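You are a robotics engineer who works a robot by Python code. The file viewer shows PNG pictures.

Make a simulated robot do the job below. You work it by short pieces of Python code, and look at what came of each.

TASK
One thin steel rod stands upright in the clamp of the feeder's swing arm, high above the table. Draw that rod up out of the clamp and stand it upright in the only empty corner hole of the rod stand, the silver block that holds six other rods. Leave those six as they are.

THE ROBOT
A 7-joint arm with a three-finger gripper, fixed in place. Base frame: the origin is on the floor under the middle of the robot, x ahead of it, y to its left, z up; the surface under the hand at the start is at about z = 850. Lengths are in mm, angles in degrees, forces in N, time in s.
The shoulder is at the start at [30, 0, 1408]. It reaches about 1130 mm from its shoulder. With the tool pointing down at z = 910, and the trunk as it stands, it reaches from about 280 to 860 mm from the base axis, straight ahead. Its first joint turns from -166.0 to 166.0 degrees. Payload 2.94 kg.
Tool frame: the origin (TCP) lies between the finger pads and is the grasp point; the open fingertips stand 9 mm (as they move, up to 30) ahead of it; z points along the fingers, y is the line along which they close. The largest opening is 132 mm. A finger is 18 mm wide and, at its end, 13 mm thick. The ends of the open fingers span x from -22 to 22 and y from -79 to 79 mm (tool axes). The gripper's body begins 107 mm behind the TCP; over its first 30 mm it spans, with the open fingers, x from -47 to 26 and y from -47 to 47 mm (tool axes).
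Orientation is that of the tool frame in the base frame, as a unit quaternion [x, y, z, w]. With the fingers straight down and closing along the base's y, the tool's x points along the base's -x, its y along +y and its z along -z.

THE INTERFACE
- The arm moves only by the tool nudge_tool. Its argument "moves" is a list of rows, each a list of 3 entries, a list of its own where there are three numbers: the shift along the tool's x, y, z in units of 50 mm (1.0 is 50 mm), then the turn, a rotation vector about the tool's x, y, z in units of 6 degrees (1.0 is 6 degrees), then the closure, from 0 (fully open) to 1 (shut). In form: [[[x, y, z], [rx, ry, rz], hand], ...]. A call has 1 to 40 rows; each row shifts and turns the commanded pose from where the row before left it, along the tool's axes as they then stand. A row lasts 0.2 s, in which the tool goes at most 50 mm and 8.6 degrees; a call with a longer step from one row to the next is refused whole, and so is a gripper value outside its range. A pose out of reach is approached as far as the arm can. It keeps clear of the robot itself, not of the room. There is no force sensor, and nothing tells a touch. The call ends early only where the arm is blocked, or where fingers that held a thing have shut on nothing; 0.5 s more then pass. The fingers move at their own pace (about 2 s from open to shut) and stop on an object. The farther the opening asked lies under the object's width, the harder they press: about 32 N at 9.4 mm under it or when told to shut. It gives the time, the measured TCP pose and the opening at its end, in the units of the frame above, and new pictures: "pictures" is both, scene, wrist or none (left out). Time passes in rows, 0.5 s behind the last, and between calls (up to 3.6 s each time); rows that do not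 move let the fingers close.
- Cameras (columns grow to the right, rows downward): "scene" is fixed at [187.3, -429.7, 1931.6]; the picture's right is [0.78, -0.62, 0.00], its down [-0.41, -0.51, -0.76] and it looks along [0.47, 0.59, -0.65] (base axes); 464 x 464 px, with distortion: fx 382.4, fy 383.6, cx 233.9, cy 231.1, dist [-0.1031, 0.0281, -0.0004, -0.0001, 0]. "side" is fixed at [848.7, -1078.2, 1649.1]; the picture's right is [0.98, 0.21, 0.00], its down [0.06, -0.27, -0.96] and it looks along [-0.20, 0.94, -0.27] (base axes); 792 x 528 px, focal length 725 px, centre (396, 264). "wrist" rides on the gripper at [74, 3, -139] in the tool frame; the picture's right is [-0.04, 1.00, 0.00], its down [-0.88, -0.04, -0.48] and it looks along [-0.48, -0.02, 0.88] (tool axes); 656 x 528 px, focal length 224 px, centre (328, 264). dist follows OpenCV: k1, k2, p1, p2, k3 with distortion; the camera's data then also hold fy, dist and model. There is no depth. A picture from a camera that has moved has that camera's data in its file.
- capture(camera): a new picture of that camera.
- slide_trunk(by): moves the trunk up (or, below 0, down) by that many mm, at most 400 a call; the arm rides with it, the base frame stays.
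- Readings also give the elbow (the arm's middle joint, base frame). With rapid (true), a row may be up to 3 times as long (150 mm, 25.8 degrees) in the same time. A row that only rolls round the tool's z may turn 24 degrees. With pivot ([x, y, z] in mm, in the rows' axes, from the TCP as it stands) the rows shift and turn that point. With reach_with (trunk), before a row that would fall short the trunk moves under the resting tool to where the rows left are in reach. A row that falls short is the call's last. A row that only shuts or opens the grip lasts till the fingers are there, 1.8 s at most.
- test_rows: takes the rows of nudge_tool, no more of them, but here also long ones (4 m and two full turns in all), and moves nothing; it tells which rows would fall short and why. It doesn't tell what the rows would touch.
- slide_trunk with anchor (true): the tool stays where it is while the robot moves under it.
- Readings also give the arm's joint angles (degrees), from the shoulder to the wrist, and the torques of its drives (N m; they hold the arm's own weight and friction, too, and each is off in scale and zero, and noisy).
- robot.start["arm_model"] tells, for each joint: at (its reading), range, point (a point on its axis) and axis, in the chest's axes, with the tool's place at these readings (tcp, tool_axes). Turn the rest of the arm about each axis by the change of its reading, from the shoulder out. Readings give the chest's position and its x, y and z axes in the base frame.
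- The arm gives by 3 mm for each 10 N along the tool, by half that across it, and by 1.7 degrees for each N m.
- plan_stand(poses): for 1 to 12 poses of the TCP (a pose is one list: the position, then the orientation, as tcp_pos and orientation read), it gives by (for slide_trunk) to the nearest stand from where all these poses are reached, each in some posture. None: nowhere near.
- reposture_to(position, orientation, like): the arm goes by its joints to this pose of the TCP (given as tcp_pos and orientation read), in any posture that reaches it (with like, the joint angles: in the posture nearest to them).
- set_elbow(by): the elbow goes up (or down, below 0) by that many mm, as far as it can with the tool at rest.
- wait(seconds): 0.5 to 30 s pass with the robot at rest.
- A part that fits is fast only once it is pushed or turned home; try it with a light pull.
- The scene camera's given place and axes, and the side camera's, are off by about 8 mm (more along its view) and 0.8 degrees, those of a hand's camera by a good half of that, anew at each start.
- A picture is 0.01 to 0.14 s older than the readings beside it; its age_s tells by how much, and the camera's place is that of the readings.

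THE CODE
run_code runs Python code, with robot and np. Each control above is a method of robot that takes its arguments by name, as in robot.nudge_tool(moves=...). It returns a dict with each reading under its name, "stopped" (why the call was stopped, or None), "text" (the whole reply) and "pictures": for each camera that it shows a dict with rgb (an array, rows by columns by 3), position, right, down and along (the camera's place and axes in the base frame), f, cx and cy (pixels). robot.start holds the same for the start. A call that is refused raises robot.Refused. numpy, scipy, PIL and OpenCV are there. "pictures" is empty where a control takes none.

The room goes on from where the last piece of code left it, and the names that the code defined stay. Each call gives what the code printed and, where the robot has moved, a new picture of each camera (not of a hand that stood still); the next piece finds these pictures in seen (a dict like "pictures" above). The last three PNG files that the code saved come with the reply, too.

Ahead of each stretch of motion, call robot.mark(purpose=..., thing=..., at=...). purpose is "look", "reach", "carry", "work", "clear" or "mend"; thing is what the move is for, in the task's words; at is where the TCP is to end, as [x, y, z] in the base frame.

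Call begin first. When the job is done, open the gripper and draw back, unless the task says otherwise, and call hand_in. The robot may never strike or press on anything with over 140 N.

Request:
begin()

```text
The code runs in /workdir/runs/start0.
clock: 0.0
tcp_pos: [506.1, -174.0, 1521.6]
orientation: [-0.001, 1.0, 0.0, -0.001]
width: 131.9
joint angles: [20.3, -0.6, 13.8, 89.0, 0.0, 77.6, -20.3]
joint torques: [0.65, -20.26, -18.54, -10.89, -0.21, 0.19, 0.31]
elbow: [112.4, -30.2, 1835.4]
trunk travel left (down, up): [-471.0, 69.0]
chest position: [4.4, -0.2, 1407.2]
chest axes: [[1.0, 0.0, -0.0034], [0.0, 1.0, 0.0001], [0.0034, -0.0001, 1.0]]
at 0 s; pictures: scene, wrist, side
```

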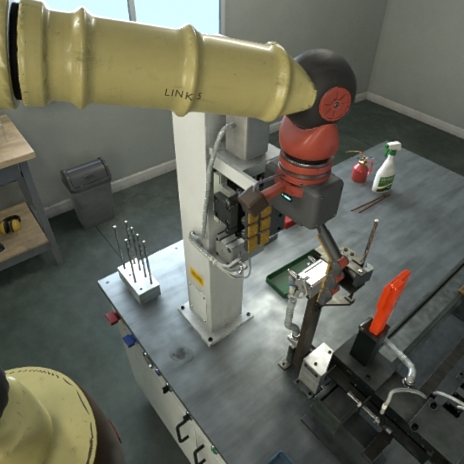

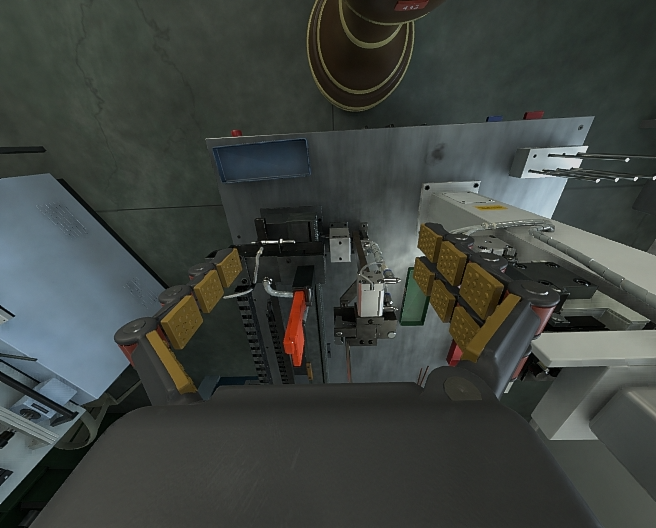

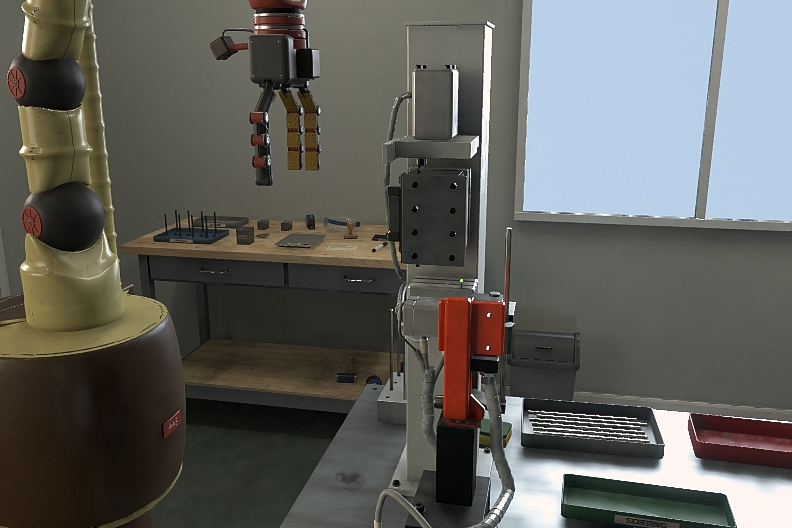

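```python
from PIL import Image
import cv2, os
S=robot.start
print(S.keys())
for k,v in S['pictures'].items():
    print(k,{a:b for a,b in v.items() if a!='rgb'})
print(S['arm_model'])
def crop(p,x0,y0,x1,y1,s,name,gamma=1.0):
    im=p['rgb'] if isinstance(p,dict) else p
    c=cv2.resize(np.clip(im[y0:y1,x0:x1],0,255).astype(np.uint8),None,fx=s,fy=s,interpolation=cv2.INTER_CUBIC)
    c=(255*(c/255.)**gamma).astype(np.uint8)
    step=10 if s>=6 else (20 if s>=3 else 50)
    for x in range((x0//step+1)*step,x1,step):
        X=int((x-x0+.5)*s); cv2.line(c,(X,0),(X,8),(255,255,0),1); cv2.putText(c,str(x),(X-12,20),0,0.35,(255,255,0),1)
    for y in range((y0//step+1)*step,y1,step):
        Y=int((y-y0+.5)*s); cv2.line(c,(0,Y),(8,Y),(255,255,0),1); cv2.putText(c,str(y),(10,Y+4),0,0.35,(255,255,0),1)
    Image.fromarray(c).save(name)
P0=S['pictures']
crop(P0['scene'],100,210,180,315,9,'a.png')
crop(P0['wrist'],500,130,656,200,7,'b.png')
crop(P0['side'],360,210,560,450,4,'c.png')
```

```text
dict_keys(['stopped', 'text', 'clock', 'tcp_pos', 'orientation', 'width', 'joint angles', 'joint torques', 'elbow', 'trunk travel left (down, up)', 'chest position', 'chest axes', 'pictures', 'arm_model'])
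scene {'position': array([ 187.3, -429.7, 1931.6]), 'right': array([ 0.7815, -0.6239,  0.    ]), 'down': array([-0.4068, -0.5095, -0.7583]), 'along': array([ 0.4731,  0.5926, -0.6519]), 'f': 382.4, 'cx': 233.9, 'cy': 231.1, 'fy': 383.6, 'dist': array([-1.031e-01,  2.810e-02, -4.000e-04, -1.000e-04,  0.000e+00]), 'model': 'radial', 'age_s': 0.051}
wrist {'position': array([ 434.2, -170.2, 1661.2]), 'right': array([4.230e-02, 9.991e-01, 7.000e-04]), 'down': array([ 0.8795, -0.0375,  0.4745]), 'along': array([ 0.4741, -0.0195, -0.8803]), 'f': 224.5, 'cx': 328.0, 'cy': 264.0, 'age_s': 0.022}
side {'position': array([  848.7, -1078.2,  1649.1]), 'right': array([0.9774, 0.2116, 0.    ]), 'down': array([ 0.0574, -0.2651, -0.9625]), 'along': array([-0.2037,  0.9407, -0.2713]), 'f': 725.3, 'cx': 396.0, 'cy': 264.0, 'age_s': 0.024}
{'at': [20.27, -0.57, 13.8, 89.03, 0.04, 77.6, -20.28], 'range': [[-164.0, 164.0], [-84.0, 118.0], [-26.0, 95.0], [2.0, 147.0], [-164.0, 164.0], [-115.0, 115.0], [-172.0, 172.0]], 'point': [[25.8, 0.1, -176.8], [25.2, 0.2, 1.2], [22.3, 0.9, 224.7], [107.6, -30.8, 433.2], [236.9, -78.5, 446.2], [494.4, -173.6, 387.5], [494.9, -173.6, 317.5]], 'axis': [[0.0034, -0.0001, -1.0], [0.3464, 0.9381, 0.0011], [0.3464, 0.9381, 0.0011], [0.3464, 0.9381, 0.0011], [0.9174, -0.3385, -0.2093], [0.3465, 0.938, 0.0018], [0.0058, -0.0002, -1.0]], 'slides': [False, False, False, False, False, False, False], 'tcp': [496.0, -173.6, 119.5], 'tool_axes': [[-1.0, 0.0, -0.0058], [0.0, 1.0, -0.0002], [0.0058, -0.0002, -1.0]]}
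at 0 s; pictures: a.png, b.png, c.png
```

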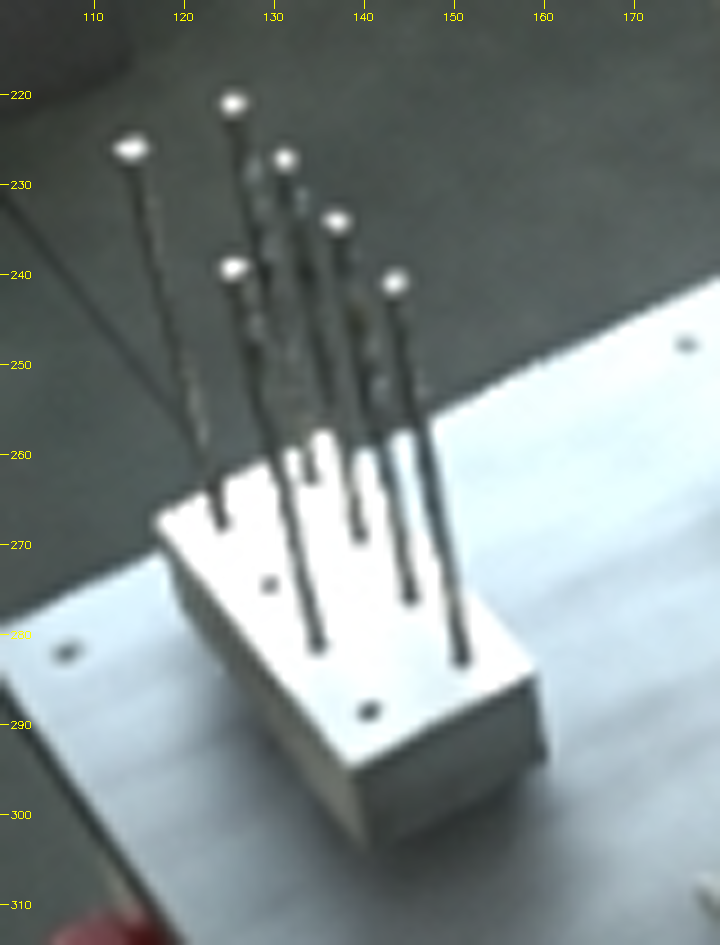

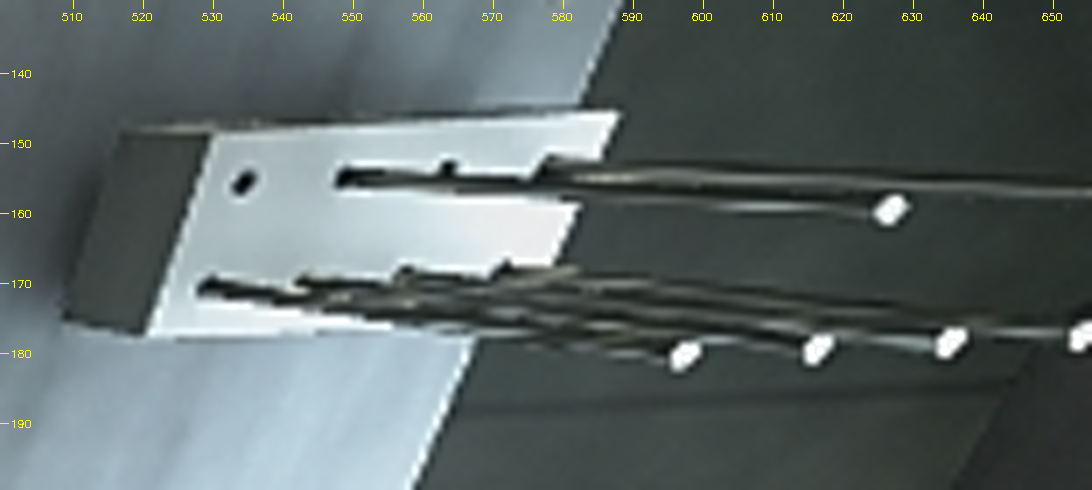

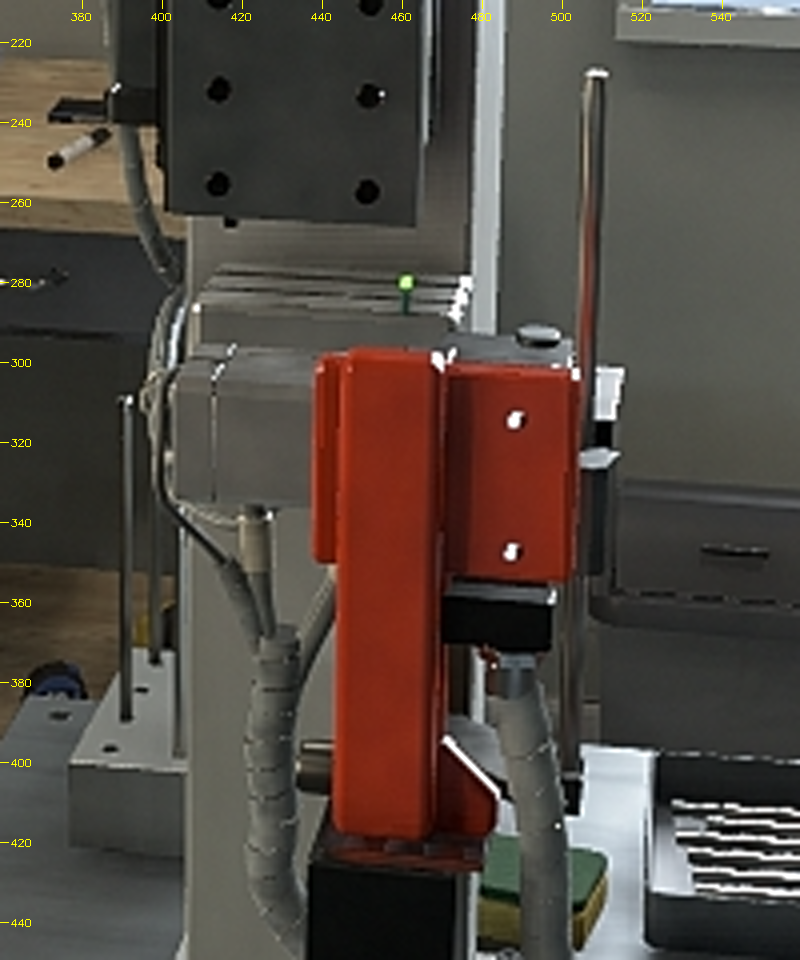

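```python
crop(P0['scene'],280,200,420,350,7,'a.png')
crop(P0['wrist'],310,270,420,400,8,'b.png',0.7)
crop(P0['side'],470,215,550,430,5,'c.png',0.7)
def ray(p,u,v):
    fy=p.get('fy',p['f'])
    if 'dist' in p:
        K=np.array([[p['f'],0,p['cx']],[0,fy,p['cy']],[0,0,1]])
        x,y=cv2.undistortPoints(np.array([[[u,v]]],float),K,np.array(p['dist']))[0,0]
    else: x,y=(u-p['cx'])/p['f'],(v-p['cy'])/fy
    d=x*np.array(p['right'])+y*np.array(p['down'])+np.array(p['along'])
    return np.array(p['position']),d/np.linalg.norm(d)
def proj(p,X):
    d=np.array(X,float)-p['position']
    x,y,z=d@p['right'],d@p['down'],d@p['along']
    x=x/z;y=y/z
    if 'dist' in p:
        k1,k2,p1,p2,k3=p['dist'];r=x*x+y*y;g=1+k1*r+k2*r*r+k3*r**3
        x,y=x*g+2*p1*x*y+p2*(r+2*x*x),y*g+p1*(r+2*y*y)+2*p2*x*y
    return np.stack([p['cx']+p['f']*x,p['cy']+p.get('fy',p['f'])*y],-1)
def tri(*obs):
    A=np.zeros((3,3));b=np.zeros(3);rs=[ray(*o) for o in obs]
    for o,d in rs:
        M=np.eye(3)-np.outer(d,d);A+=M;b+=M@o
    X=np.linalg.solve(A,b)
    return X.round(1),[round(float(np.linalg.norm(np.cross(X-o,d))),1) for o,d in rs]
def atz(p,u,v,z):
    o,d=ray(p,u,v);return (o+d*(z-o[2])/d[2]).round(1)
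sc,wr,sd=P0['scene'],P0['wrist'],P0['side']
print('hole',tri((sc,140.6,288.5),(wr,534.3,155.5),(sd,387,396.5)))
print('rod2 base',tri((sc,134.9,281.4),(wr,548.7,155),(sd,391,389)))
print('rod2 top',tri((sc,125.5,239.2),(wr,626.7,159.5),(sd,391,309.5)))
print('rod top',tri((sc,376.5,220.5),(sd,508.7,228)))
```

```text
hole (array([492. , 493.6, 863.4]), [7.2, 6.5, 6.7])
rod2 base (array([492.1, 539.5, 862.1]), [6.8, 6.6, 7.2])
rod2 top (array([ 493.7,  537.9, 1074. ]), [5.6, 5.1, 8.7])
rod top (array([ 797.2, -139.7, 1437.3]), [1.0, 1.0])
at 0 s; pictures: a.png, b.png, c.png
```

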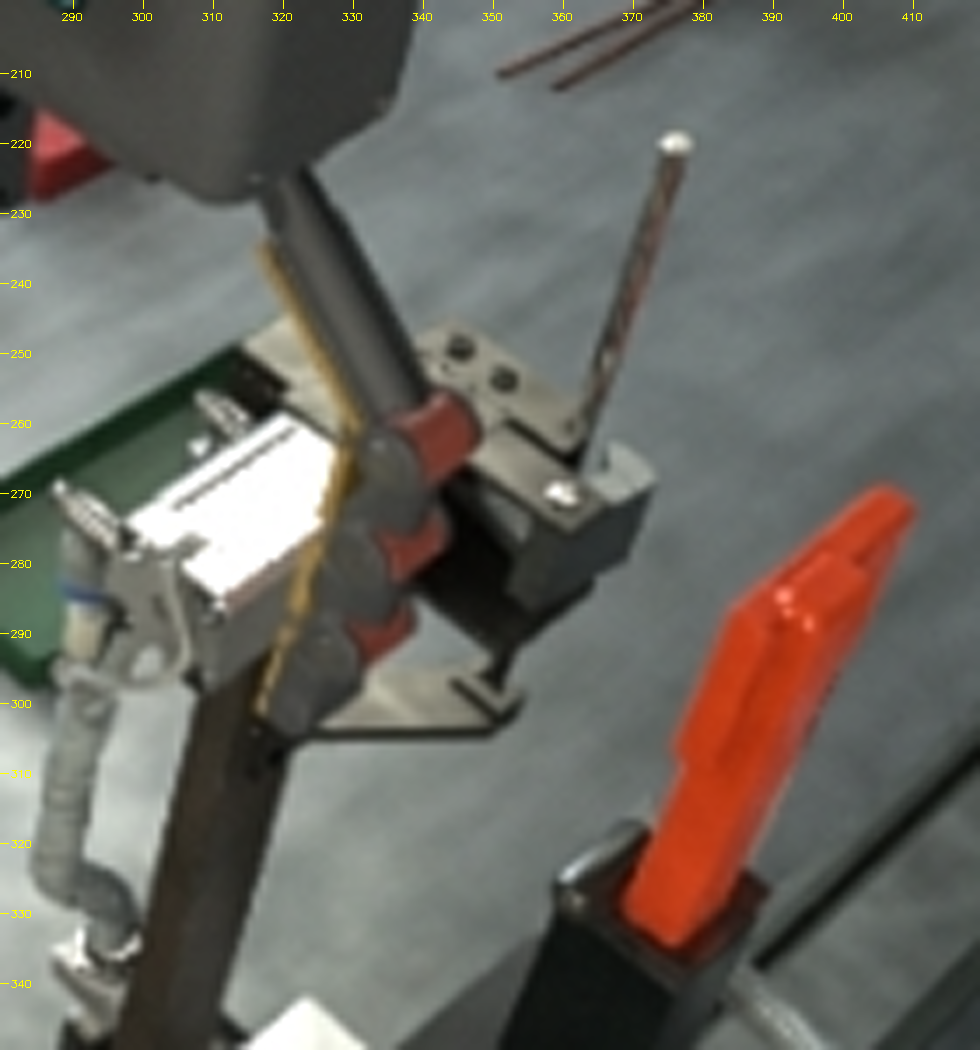

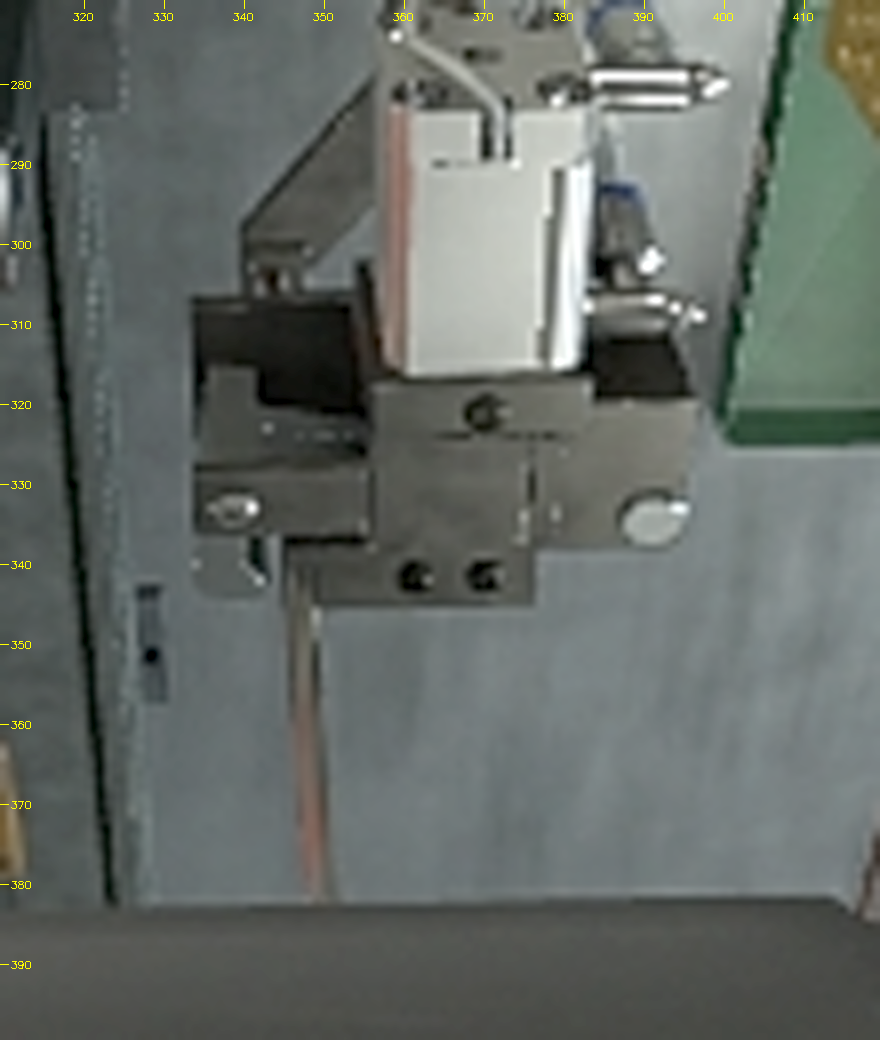

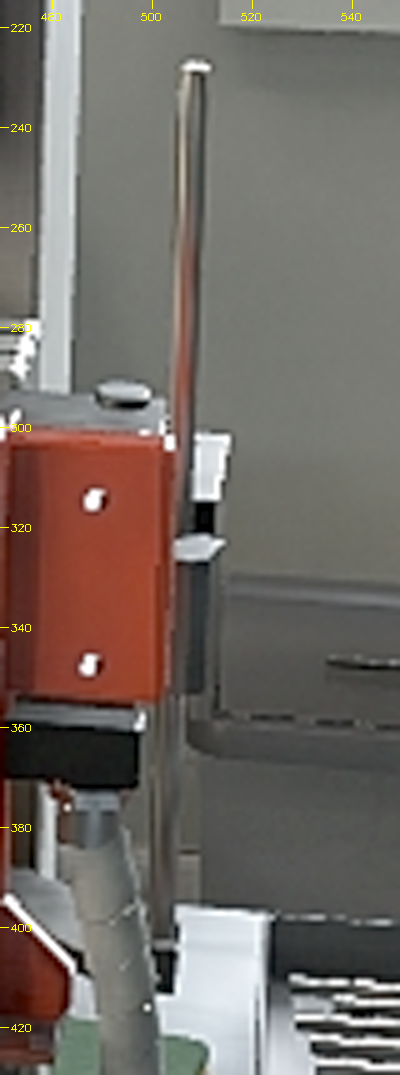

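```python
crop(P0['scene'],160,100,320,370,4,'a.png',0.8)
crop(P0['wrist'],400,100,656,360,4,'b.png',0.7)
crop(P0['side'],200,0,500,300,4,'c.png',0.7)
print('rod bottom',tri((sc,350.5,297),(sd,502.5,403),(wr,344,304)))
print('screw',tri((sc,360,269.7),(sd,494.5,292.5),(wr,338.7,333)))
```

```text
rod bottom (array([ 800.9, -140.2, 1189.4]), [6.5, 4.6, 8.0])
screw (array([ 769.2, -156.6, 1338.2]), [13.3, 18.6, 7.8])
at 0 s; pictures: a.png, b.png, c.png
```

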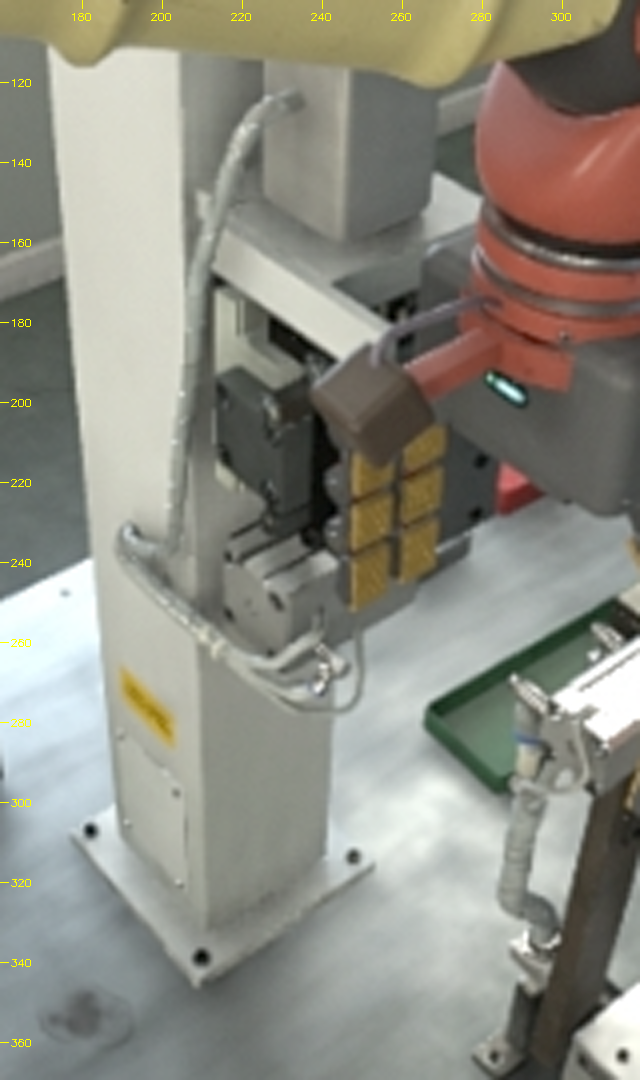

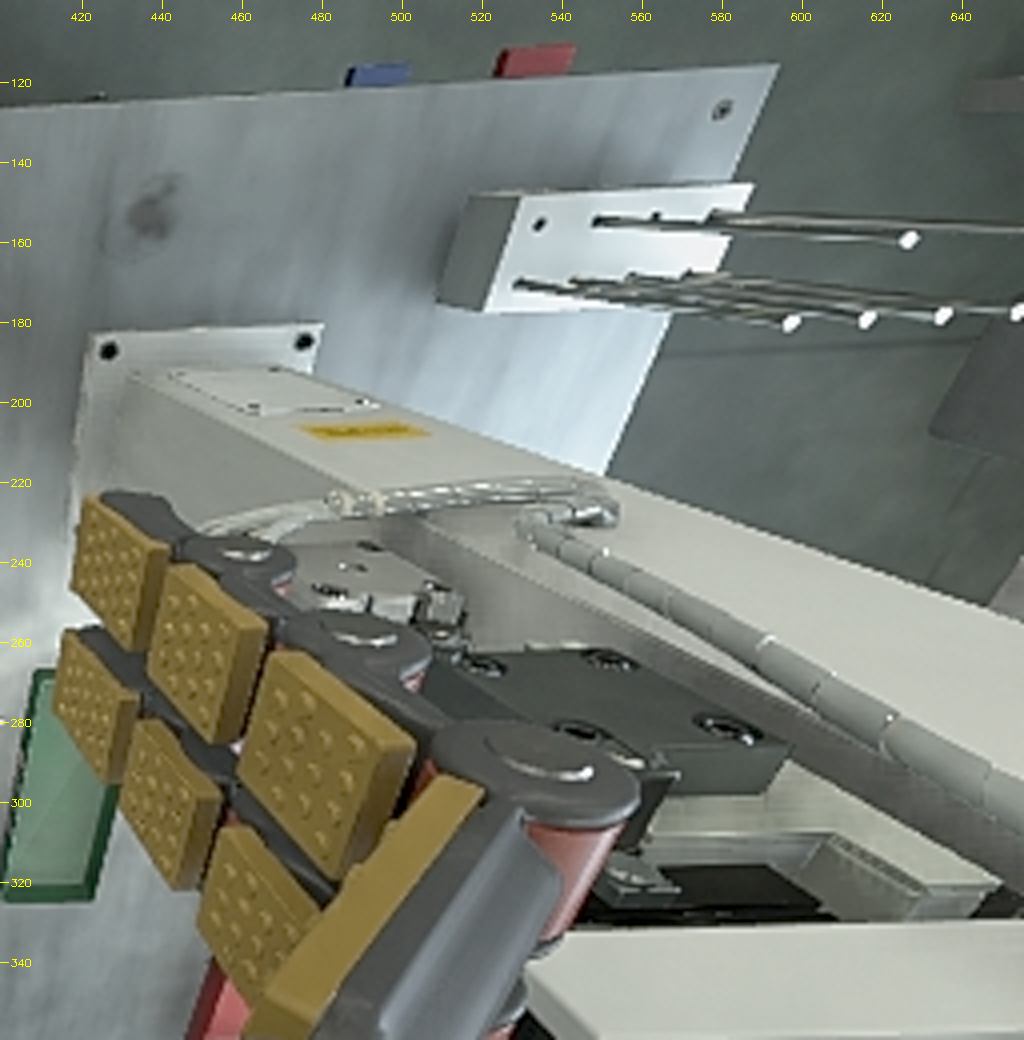

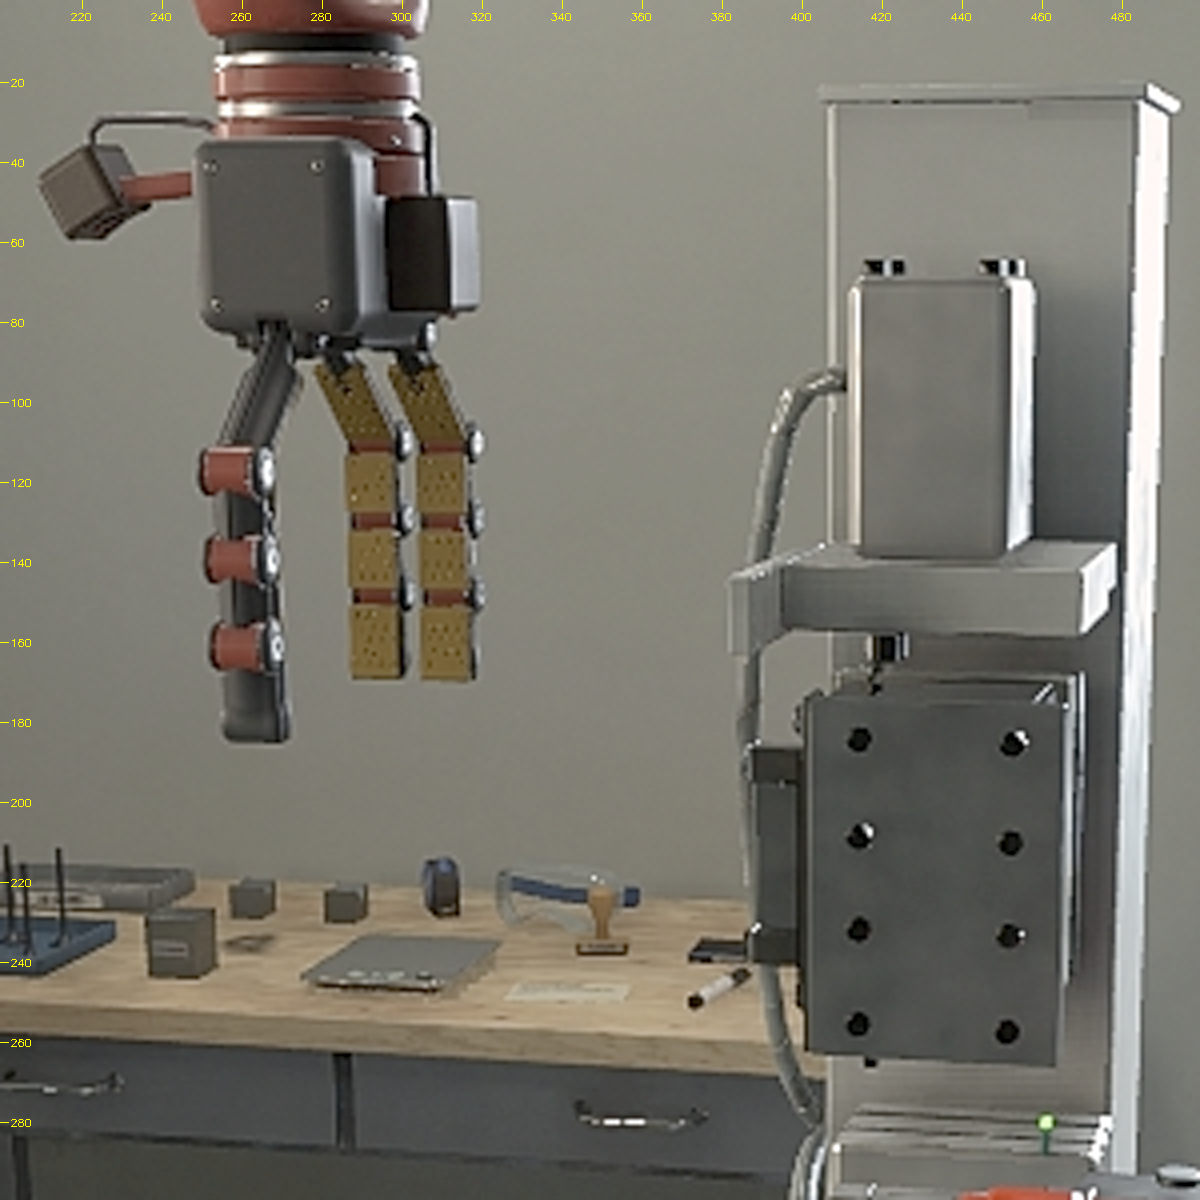

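```python
print('plate screw1',tri((sc,209.8,338.8),(wr,426.7,187.2)))
print('plate screw2',tri((sc,182.2,307.2),(wr,475.6,185)))
print('table screw',tri((sc,107,282),(wr,580,127),(sd,374.3,388.3)))
print('bracket corner',tri((sc,257,183),(wr,531,340),(sd,382,145)))
print('cable top',tri((sc,232,124),(sd,410,95)))
print('cable low',tri((sc,192,234),(wr,551,226)))
for uv in [(211,332),(189,311),(241,313)]: print(atz(sc,*uv,822))
def aty(p,u,v,y):
    o,d=ray(p,u,v);return (o+d*(y-o[1])/d[1]).round(1)
print(aty(sd,405,22,170),aty(sd,486,22,170))
print('plate hole',tri((sc,280,214.5),(sd,452,233.5)),tri((sc,278.5,227),(sd,451,257.5)))
from scipy.spatial.transform import Rotation as Rot, Slerp
def Rtool(tilt,yaw):
    t=np.radians(tilt)
    R=np.array([[-np.cos(t),0,-np.sin(t)],[0,1,0],[np.sin(t),0,-np.cos(t)]]).T
    return Rot.from_euler('z',yaw,degrees=True)*Rot.from_matrix(R)
def pose(p,t,y): return list(map(float,p))+Rtool(t,y).as_quat().tolist()
for yw in (0,20,45,90):
    print(yw,robot.plan_stand(poses=[pose([798,-140,1410],38,-10),pose([798,-140,1590],38,-10),pose([450,100,1500],38,10),pose([492,494,1130],38,yw),pose([492,494,1040],38,yw)])['text'])
```

```text
plate screw1 (array([580.1, 177.3, 840.6]), [8.5, 8.5])
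plate screw2 (array([587.9, 365.8, 810.8]), [7.2, 7.2])
table screw (array([418.5, 662.3, 799.7]), [7.2, 5.2, 7.4])
bracket corner (array([ 593.8,    6.6, 1525.7]), [10.2, 8.1, 2.8])
cable top (array([ 616.9,  117.8, 1599.7]), [7.4, 7.4])
cable low (array([ 603.8,  282.3, 1218.4]), [0.5, 0.5])
[601.1 214.5 822. ]
[591.7 336.  822. ]
[732.7 212.7 822. ]
[ 593.8  170.  1709.4] [ 728.6  170.  1708. ]
plate hole (array([ 699.5,   43.4, 1384.7]), [3.6, 3.6]) (array([ 699.3,   44.3, 1345.5]), [4.6, 4.6])
0 by: 0.0
20 by: 0.0
45 by: 0.0
90 by: 0.0
at 0 s; pictures: scene, wrist, side
```

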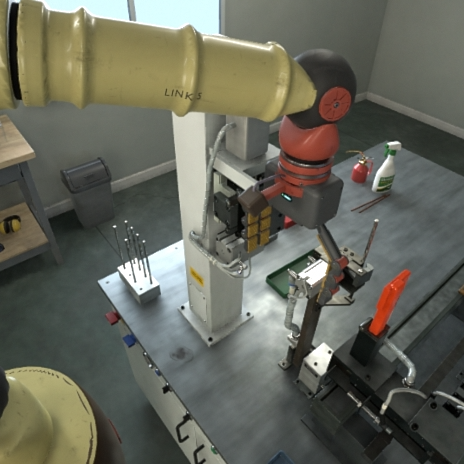

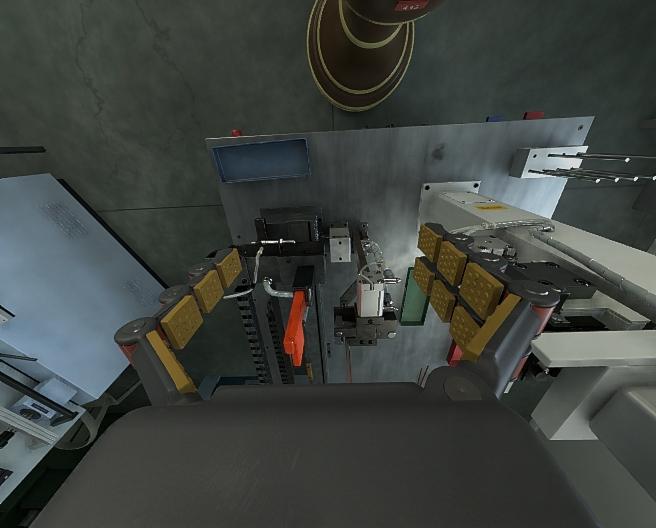

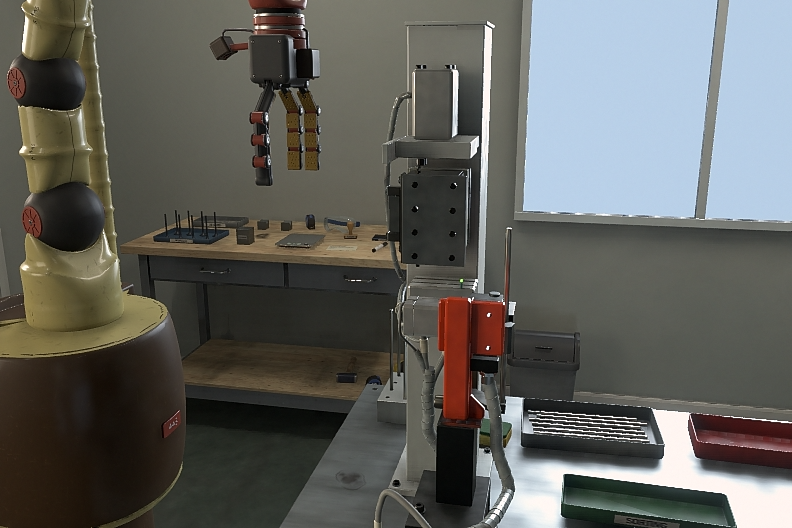

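```python
from scipy.interpolate import CubicSpline, PchipInterpolator
cur=dict(p=np.array(S['tcp_pos'],float),R=Rot.from_quat(S['orientation']),g=0.0)
log=[dict(r=S,pics=P0)]
def ease(n):
    s=np.arange(1,n+1)/n
    return s*s*(3-2*s)
def mkrows(poses,start=None):
    st=start or cur
    p,R=st['p'].copy(),st['R'];rows=[]
    for q,Q,g in poses:
        rows.append([(R.inv().apply(np.array(q)-p)/50).tolist(),(np.degrees((R.inv()*Q).as_rotvec())/6).tolist(),float(g)])
        p,R=np.array(q,float),Q
    return rows
def line(p1,R1,g1,n,start=None):
    st=start or cur
    sl=Slerp([0,1],Rot.concatenate([st['R'],R1]))
    return [(st['p']+(np.array(p1,float)-st['p'])*s,sl(min(s,1)),g1) for s in ease(n)]
def show(r):
    R=Rot.from_quat(r['orientation']);z=R.apply([0,0,1]);y=R.apply([0,1,0])
    print('stopped',r['stopped'],'tcp',r['tcp_pos'],'cmd',cur['p'].round(1),'rot err',np.degrees((R*cur['R'].inv()).as_rotvec()).round(2),'w',r['width'])
    print('  q',r['joint angles'],'tau',r['joint torques'],'chest',r['chest position'])
def go(poses,pictures='both'):
    r=robot.nudge_tool(moves=mkrows(poses),pictures=pictures)
    cur.update(p=np.array(poses[-1][0],float),R=poses[-1][1],g=poses[-1][2])
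    log.append(dict(r=r,pics=dict(r['pictures'])));show(r);return r
YAW=-10;TILT=38
pre=line([742,-130,1462],Rtool(TILT,YAW),0.6,11)
print(robot.test_rows(moves=mkrows(pre))['text'])
wps=[([798,-140,1410],-10),([798,-140,1600],-10),([600,-150,1600],-12),([470,-80,1590],-8),([460,100,1530],10),([440,300,1400],25),([470,460,1250],20),([492,494,1130],15),([492,494,1040],15)]
print(robot.test_rows(moves=mkrows(pre+[(p,Rtool(TILT,y),0.6) for p,y in wps]))['text'])
```

```text
every row is in reach
every row is in reach
at 0 s; pictures: scene, wrist, side
```

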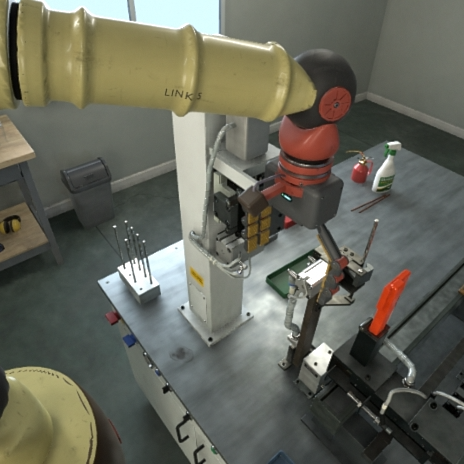

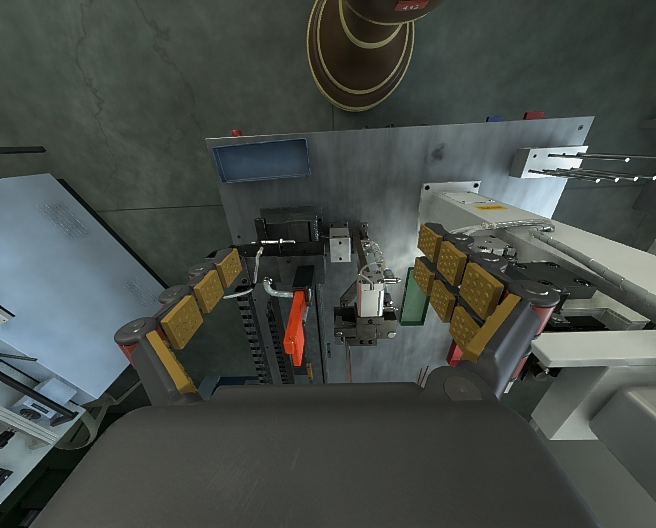

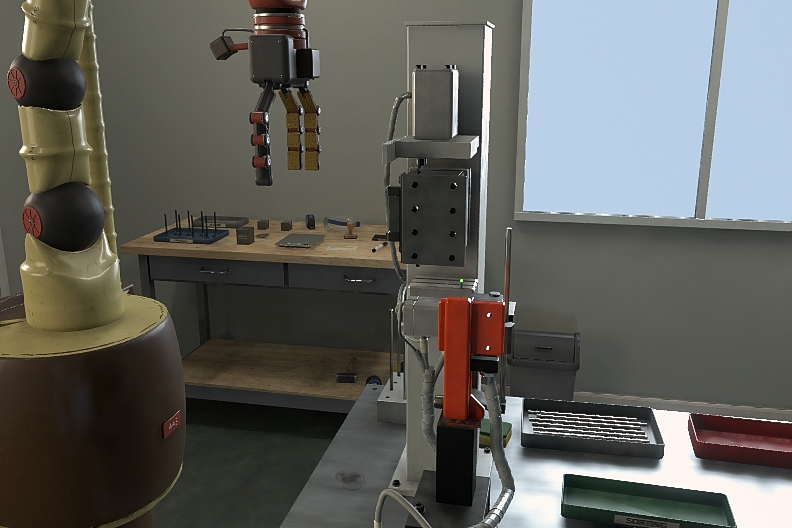

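```python
def avg(cam,n=4):
    ps=[robot.capture(camera=cam)['pictures'][cam] for i in range(n)]
    p=dict(ps[-1]);p['rgb']=np.mean([q['rgb'].astype(float) for q in ps],0);return p
def snap(n=4): return {c:avg(c,n) for c in ('scene','wrist','side')}
V={}
V[0]=snap(3)
robot.mark(purpose='reach',thing='thin steel rod in the clamp',at=[798,-140,1410])
r=go(pre,'none')
V[1]=snap(3);RD={0:S,1:r}
crop(V[1]['wrist'],230,70,430,330,4,'a.png',0.8)
crop(V[1]['side'],330,60,560,330,4,'b.png',0.8)
print(V[1]['wrist']['position'],proj(V[1]['wrist'],[798,-140,1437]),proj(V[1]['wrist'],[798,-140,1335]))
```

```text
stopped None tcp [737.1, -130.4, 1464.6] cmd [ 742. -130. 1462.] rot err [-0.03 -0.21 -0.2 ] w 52.4
  q [10.7, 4.4, 22.4, 87.6, 0.9, 27.1, -1.2] tau [0.67, -25.73, -22.44, -12.89, -0.35, -1.28, 0.46] chest [5.5, 0.3, 1406.3]
[ 599.3 -101.7 1528. ] [329.39009852 261.11889697] [326.74986704 181.60308175]
at 3 s; pictures: scene, wrist, side, a.png, b.png
```

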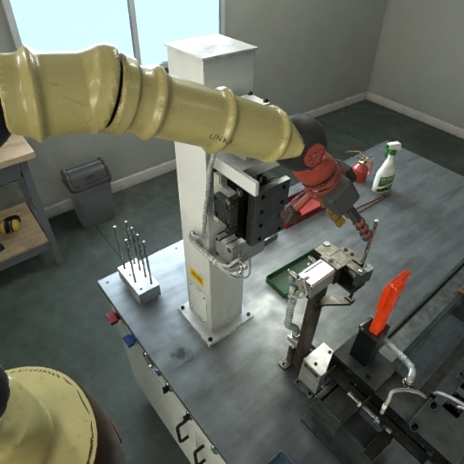

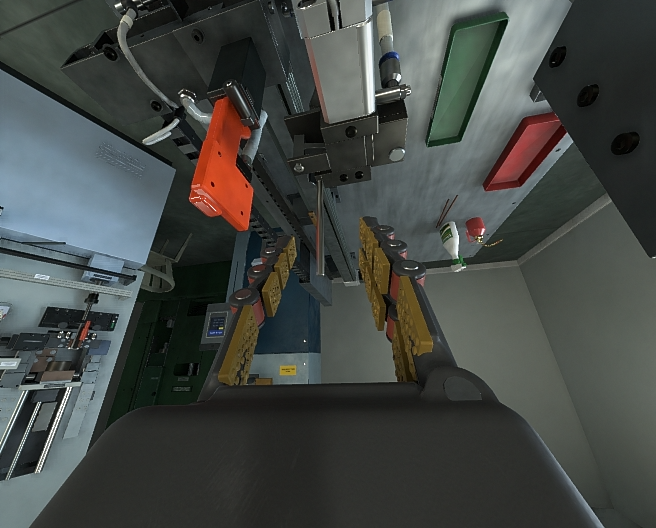

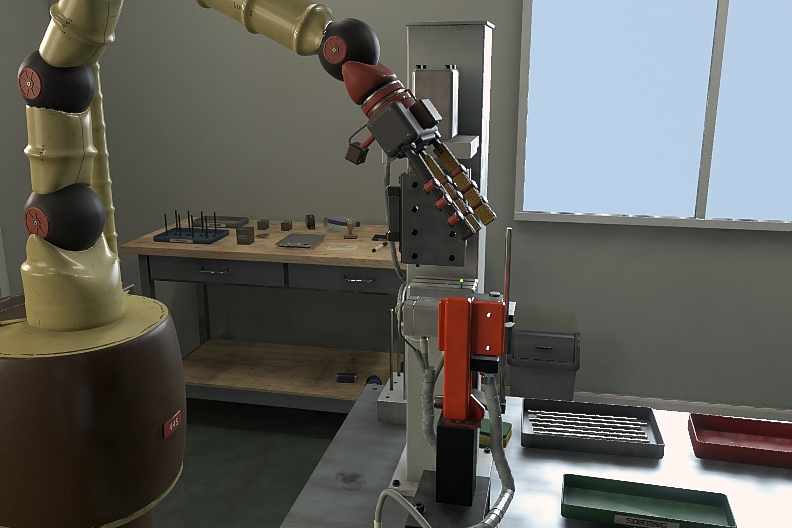

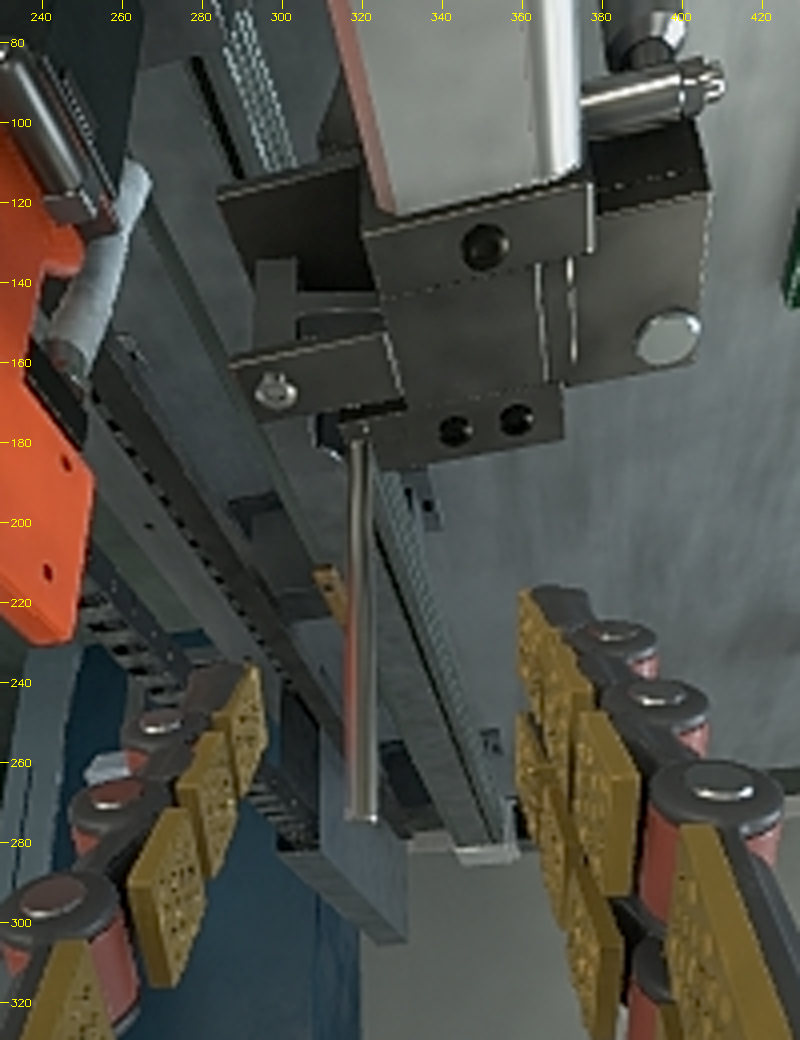

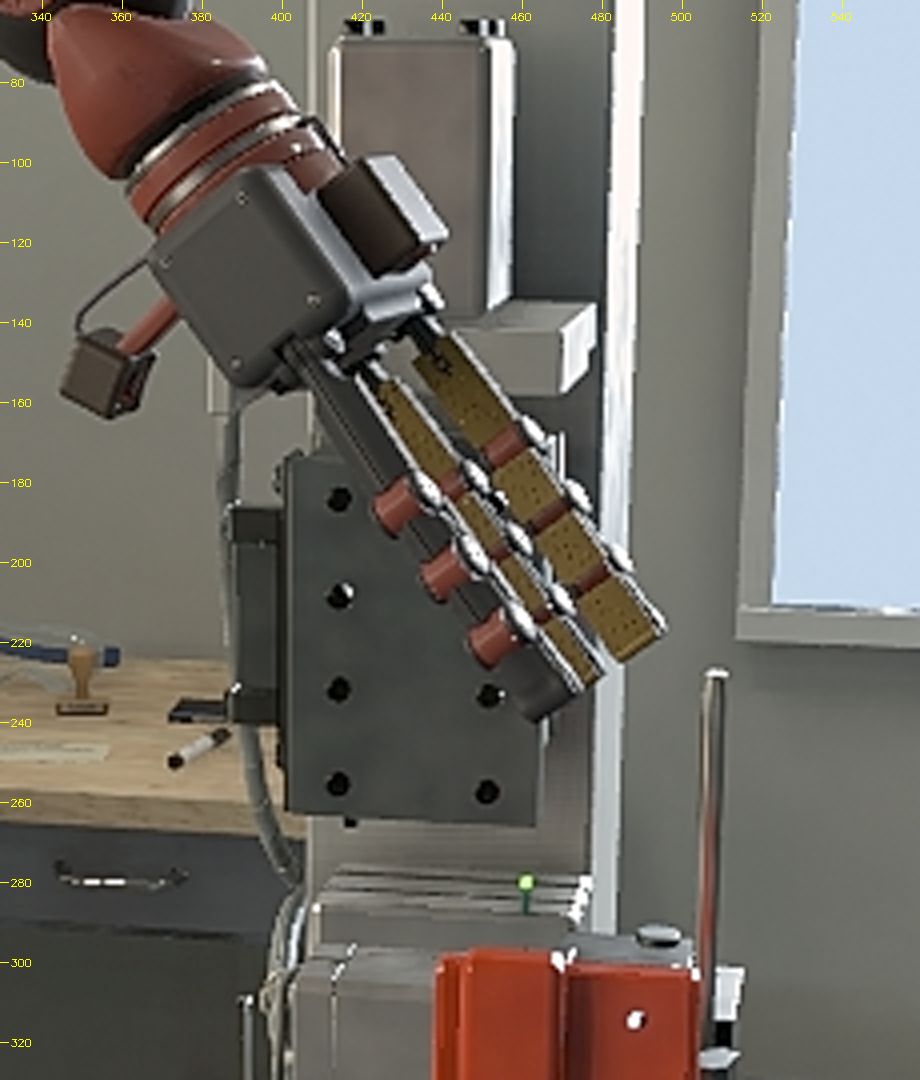

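```python
c=robot.capture(camera='wrist');print(c['text']);print(c.keys())
for k in (0,1):
    R=Rot.from_quat(RD[k]['orientation']);w=V[k]['wrist']
    print(R.inv().apply(w['position']-RD[k]['tcp_pos']),R.inv().apply([w['right'],w['down'],w['along']]).round(4))
crop(V[1]['scene'],280,210,420,350,7,'a.png',0.8)
crop(V[1]['wrist'],500,20,656,200,5,'b.png',0.6)
crop(V[1]['scene'],230,150,390,260,7,'c.png',0.7)
```

```text
taken
dict_keys(['stopped', 'text', 'taken', 'pictures'])
[  72.17131186    3.94407131 -139.45592869] [[-4.430e-02  9.990e-01 -8.000e-04]
 [-8.785e-01 -3.930e-02 -4.763e-01]
 [-4.758e-01 -2.040e-02  8.794e-01]]
[  71.3303547     3.8601148  -136.85455788] [[-0.042   0.9991 -0.0021]
 [-0.8796 -0.0379 -0.4742]
 [-0.4739 -0.0181  0.8804]]
at 3 s; pictures: a.png, b.png, c.png
```

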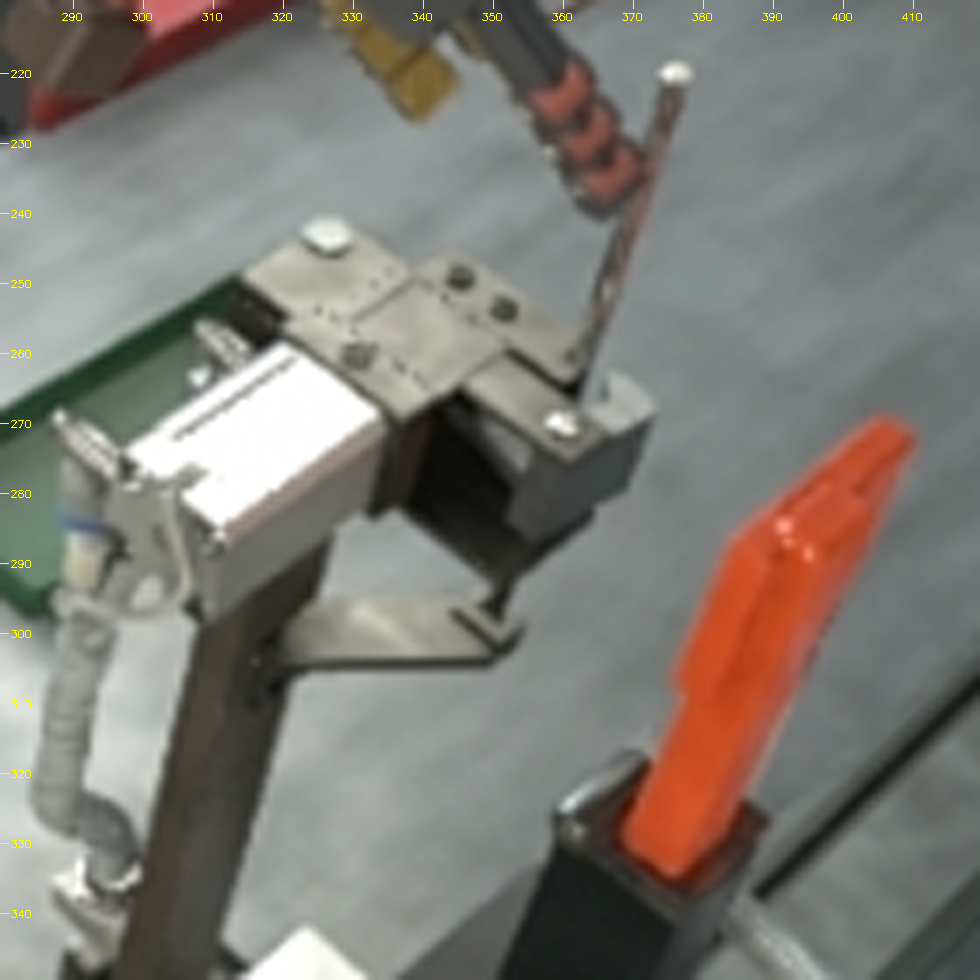

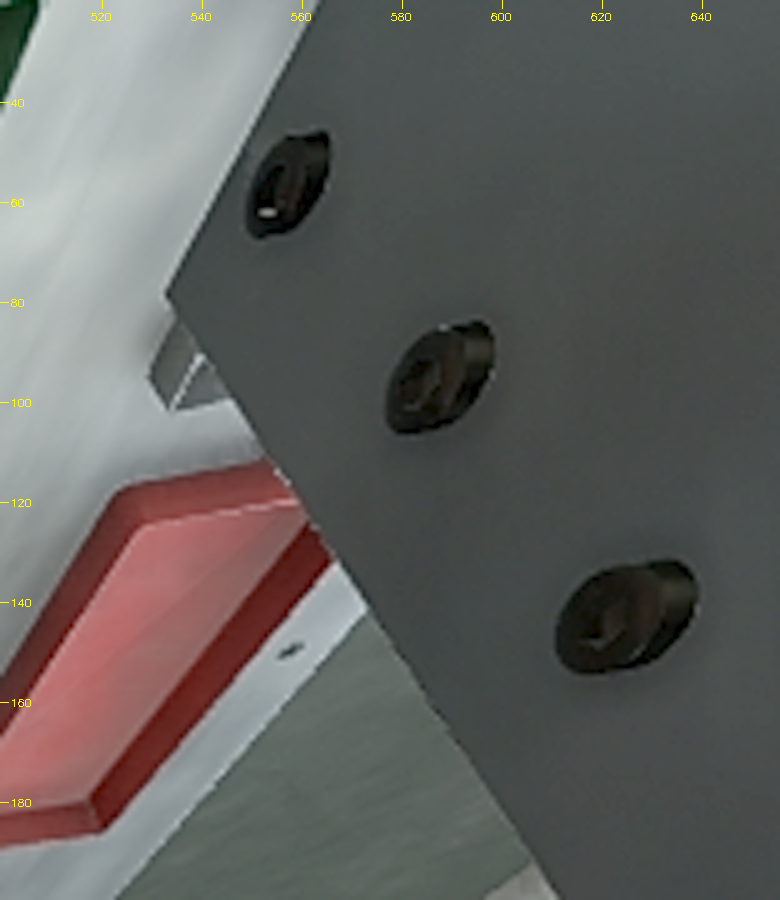

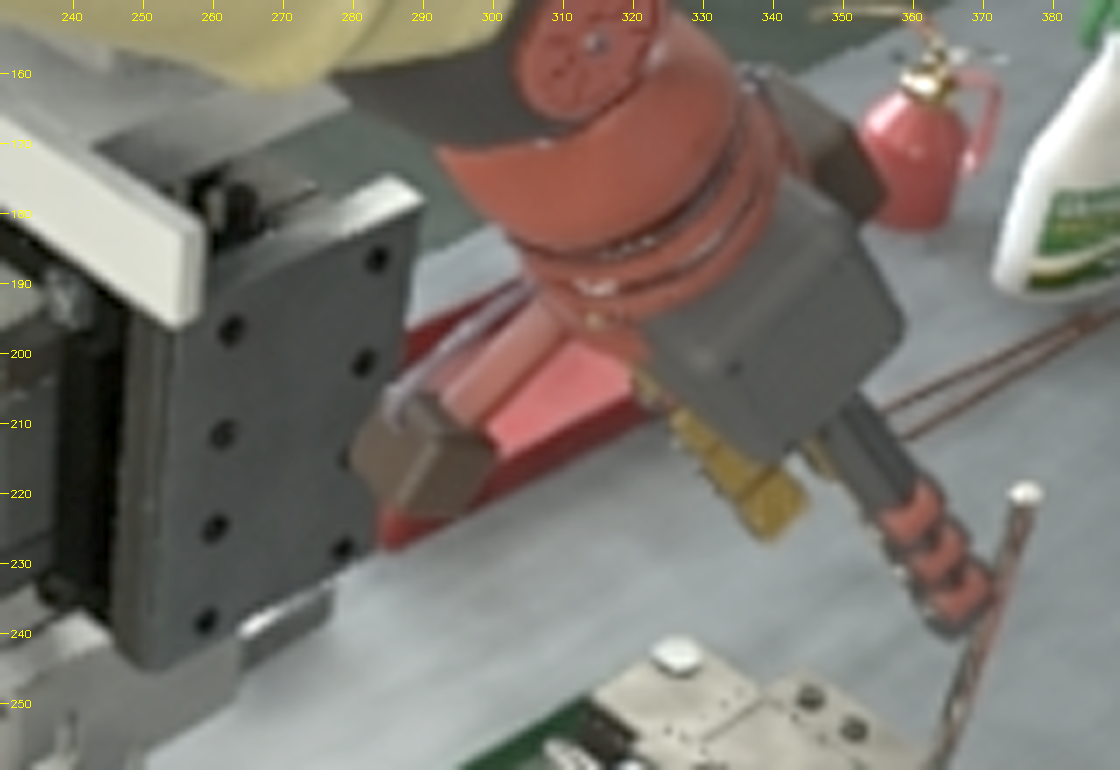

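```python
print(c['pictures']['wrist']['position'],V[1]['wrist']['position'],V[0]['wrist']['position'])
r1=robot.wait(seconds=0.5);show(r1)
print(robot.capture(camera='wrist')['pictures']['wrist']['position'])
crop(V[1]['wrist'],270,150,390,290,8,'a.png',0.7)
crop(V[1]['side'],430,170,530,270,10,'b.png',0.7)
crop(V[0]['wrist'],200,200,460,310,5,'c.png',0.7)
```

```text
[ 599.3 -101.7 1528. ] [ 599.3 -101.7 1528. ] [ 434.2 -170.2 1661.2]
stopped None tcp [739.2, -129.9, 1464.1] cmd [ 742. -130. 1462.] rot err [-0.05 -0.07 -0.08] w 52.4
  q [10.6, 4.4, 22.4, 87.6, 0.9, 27.2, -1.2] tau [0.76, -26.68, -21.92, -12.23, -0.25, -1.4, 0.39] chest [5.9, 0.3, 1406.3]
[ 600.6 -101.4 1528.1]
at 4 s; pictures: scene, wrist, side, a.png, b.png, c.png
```

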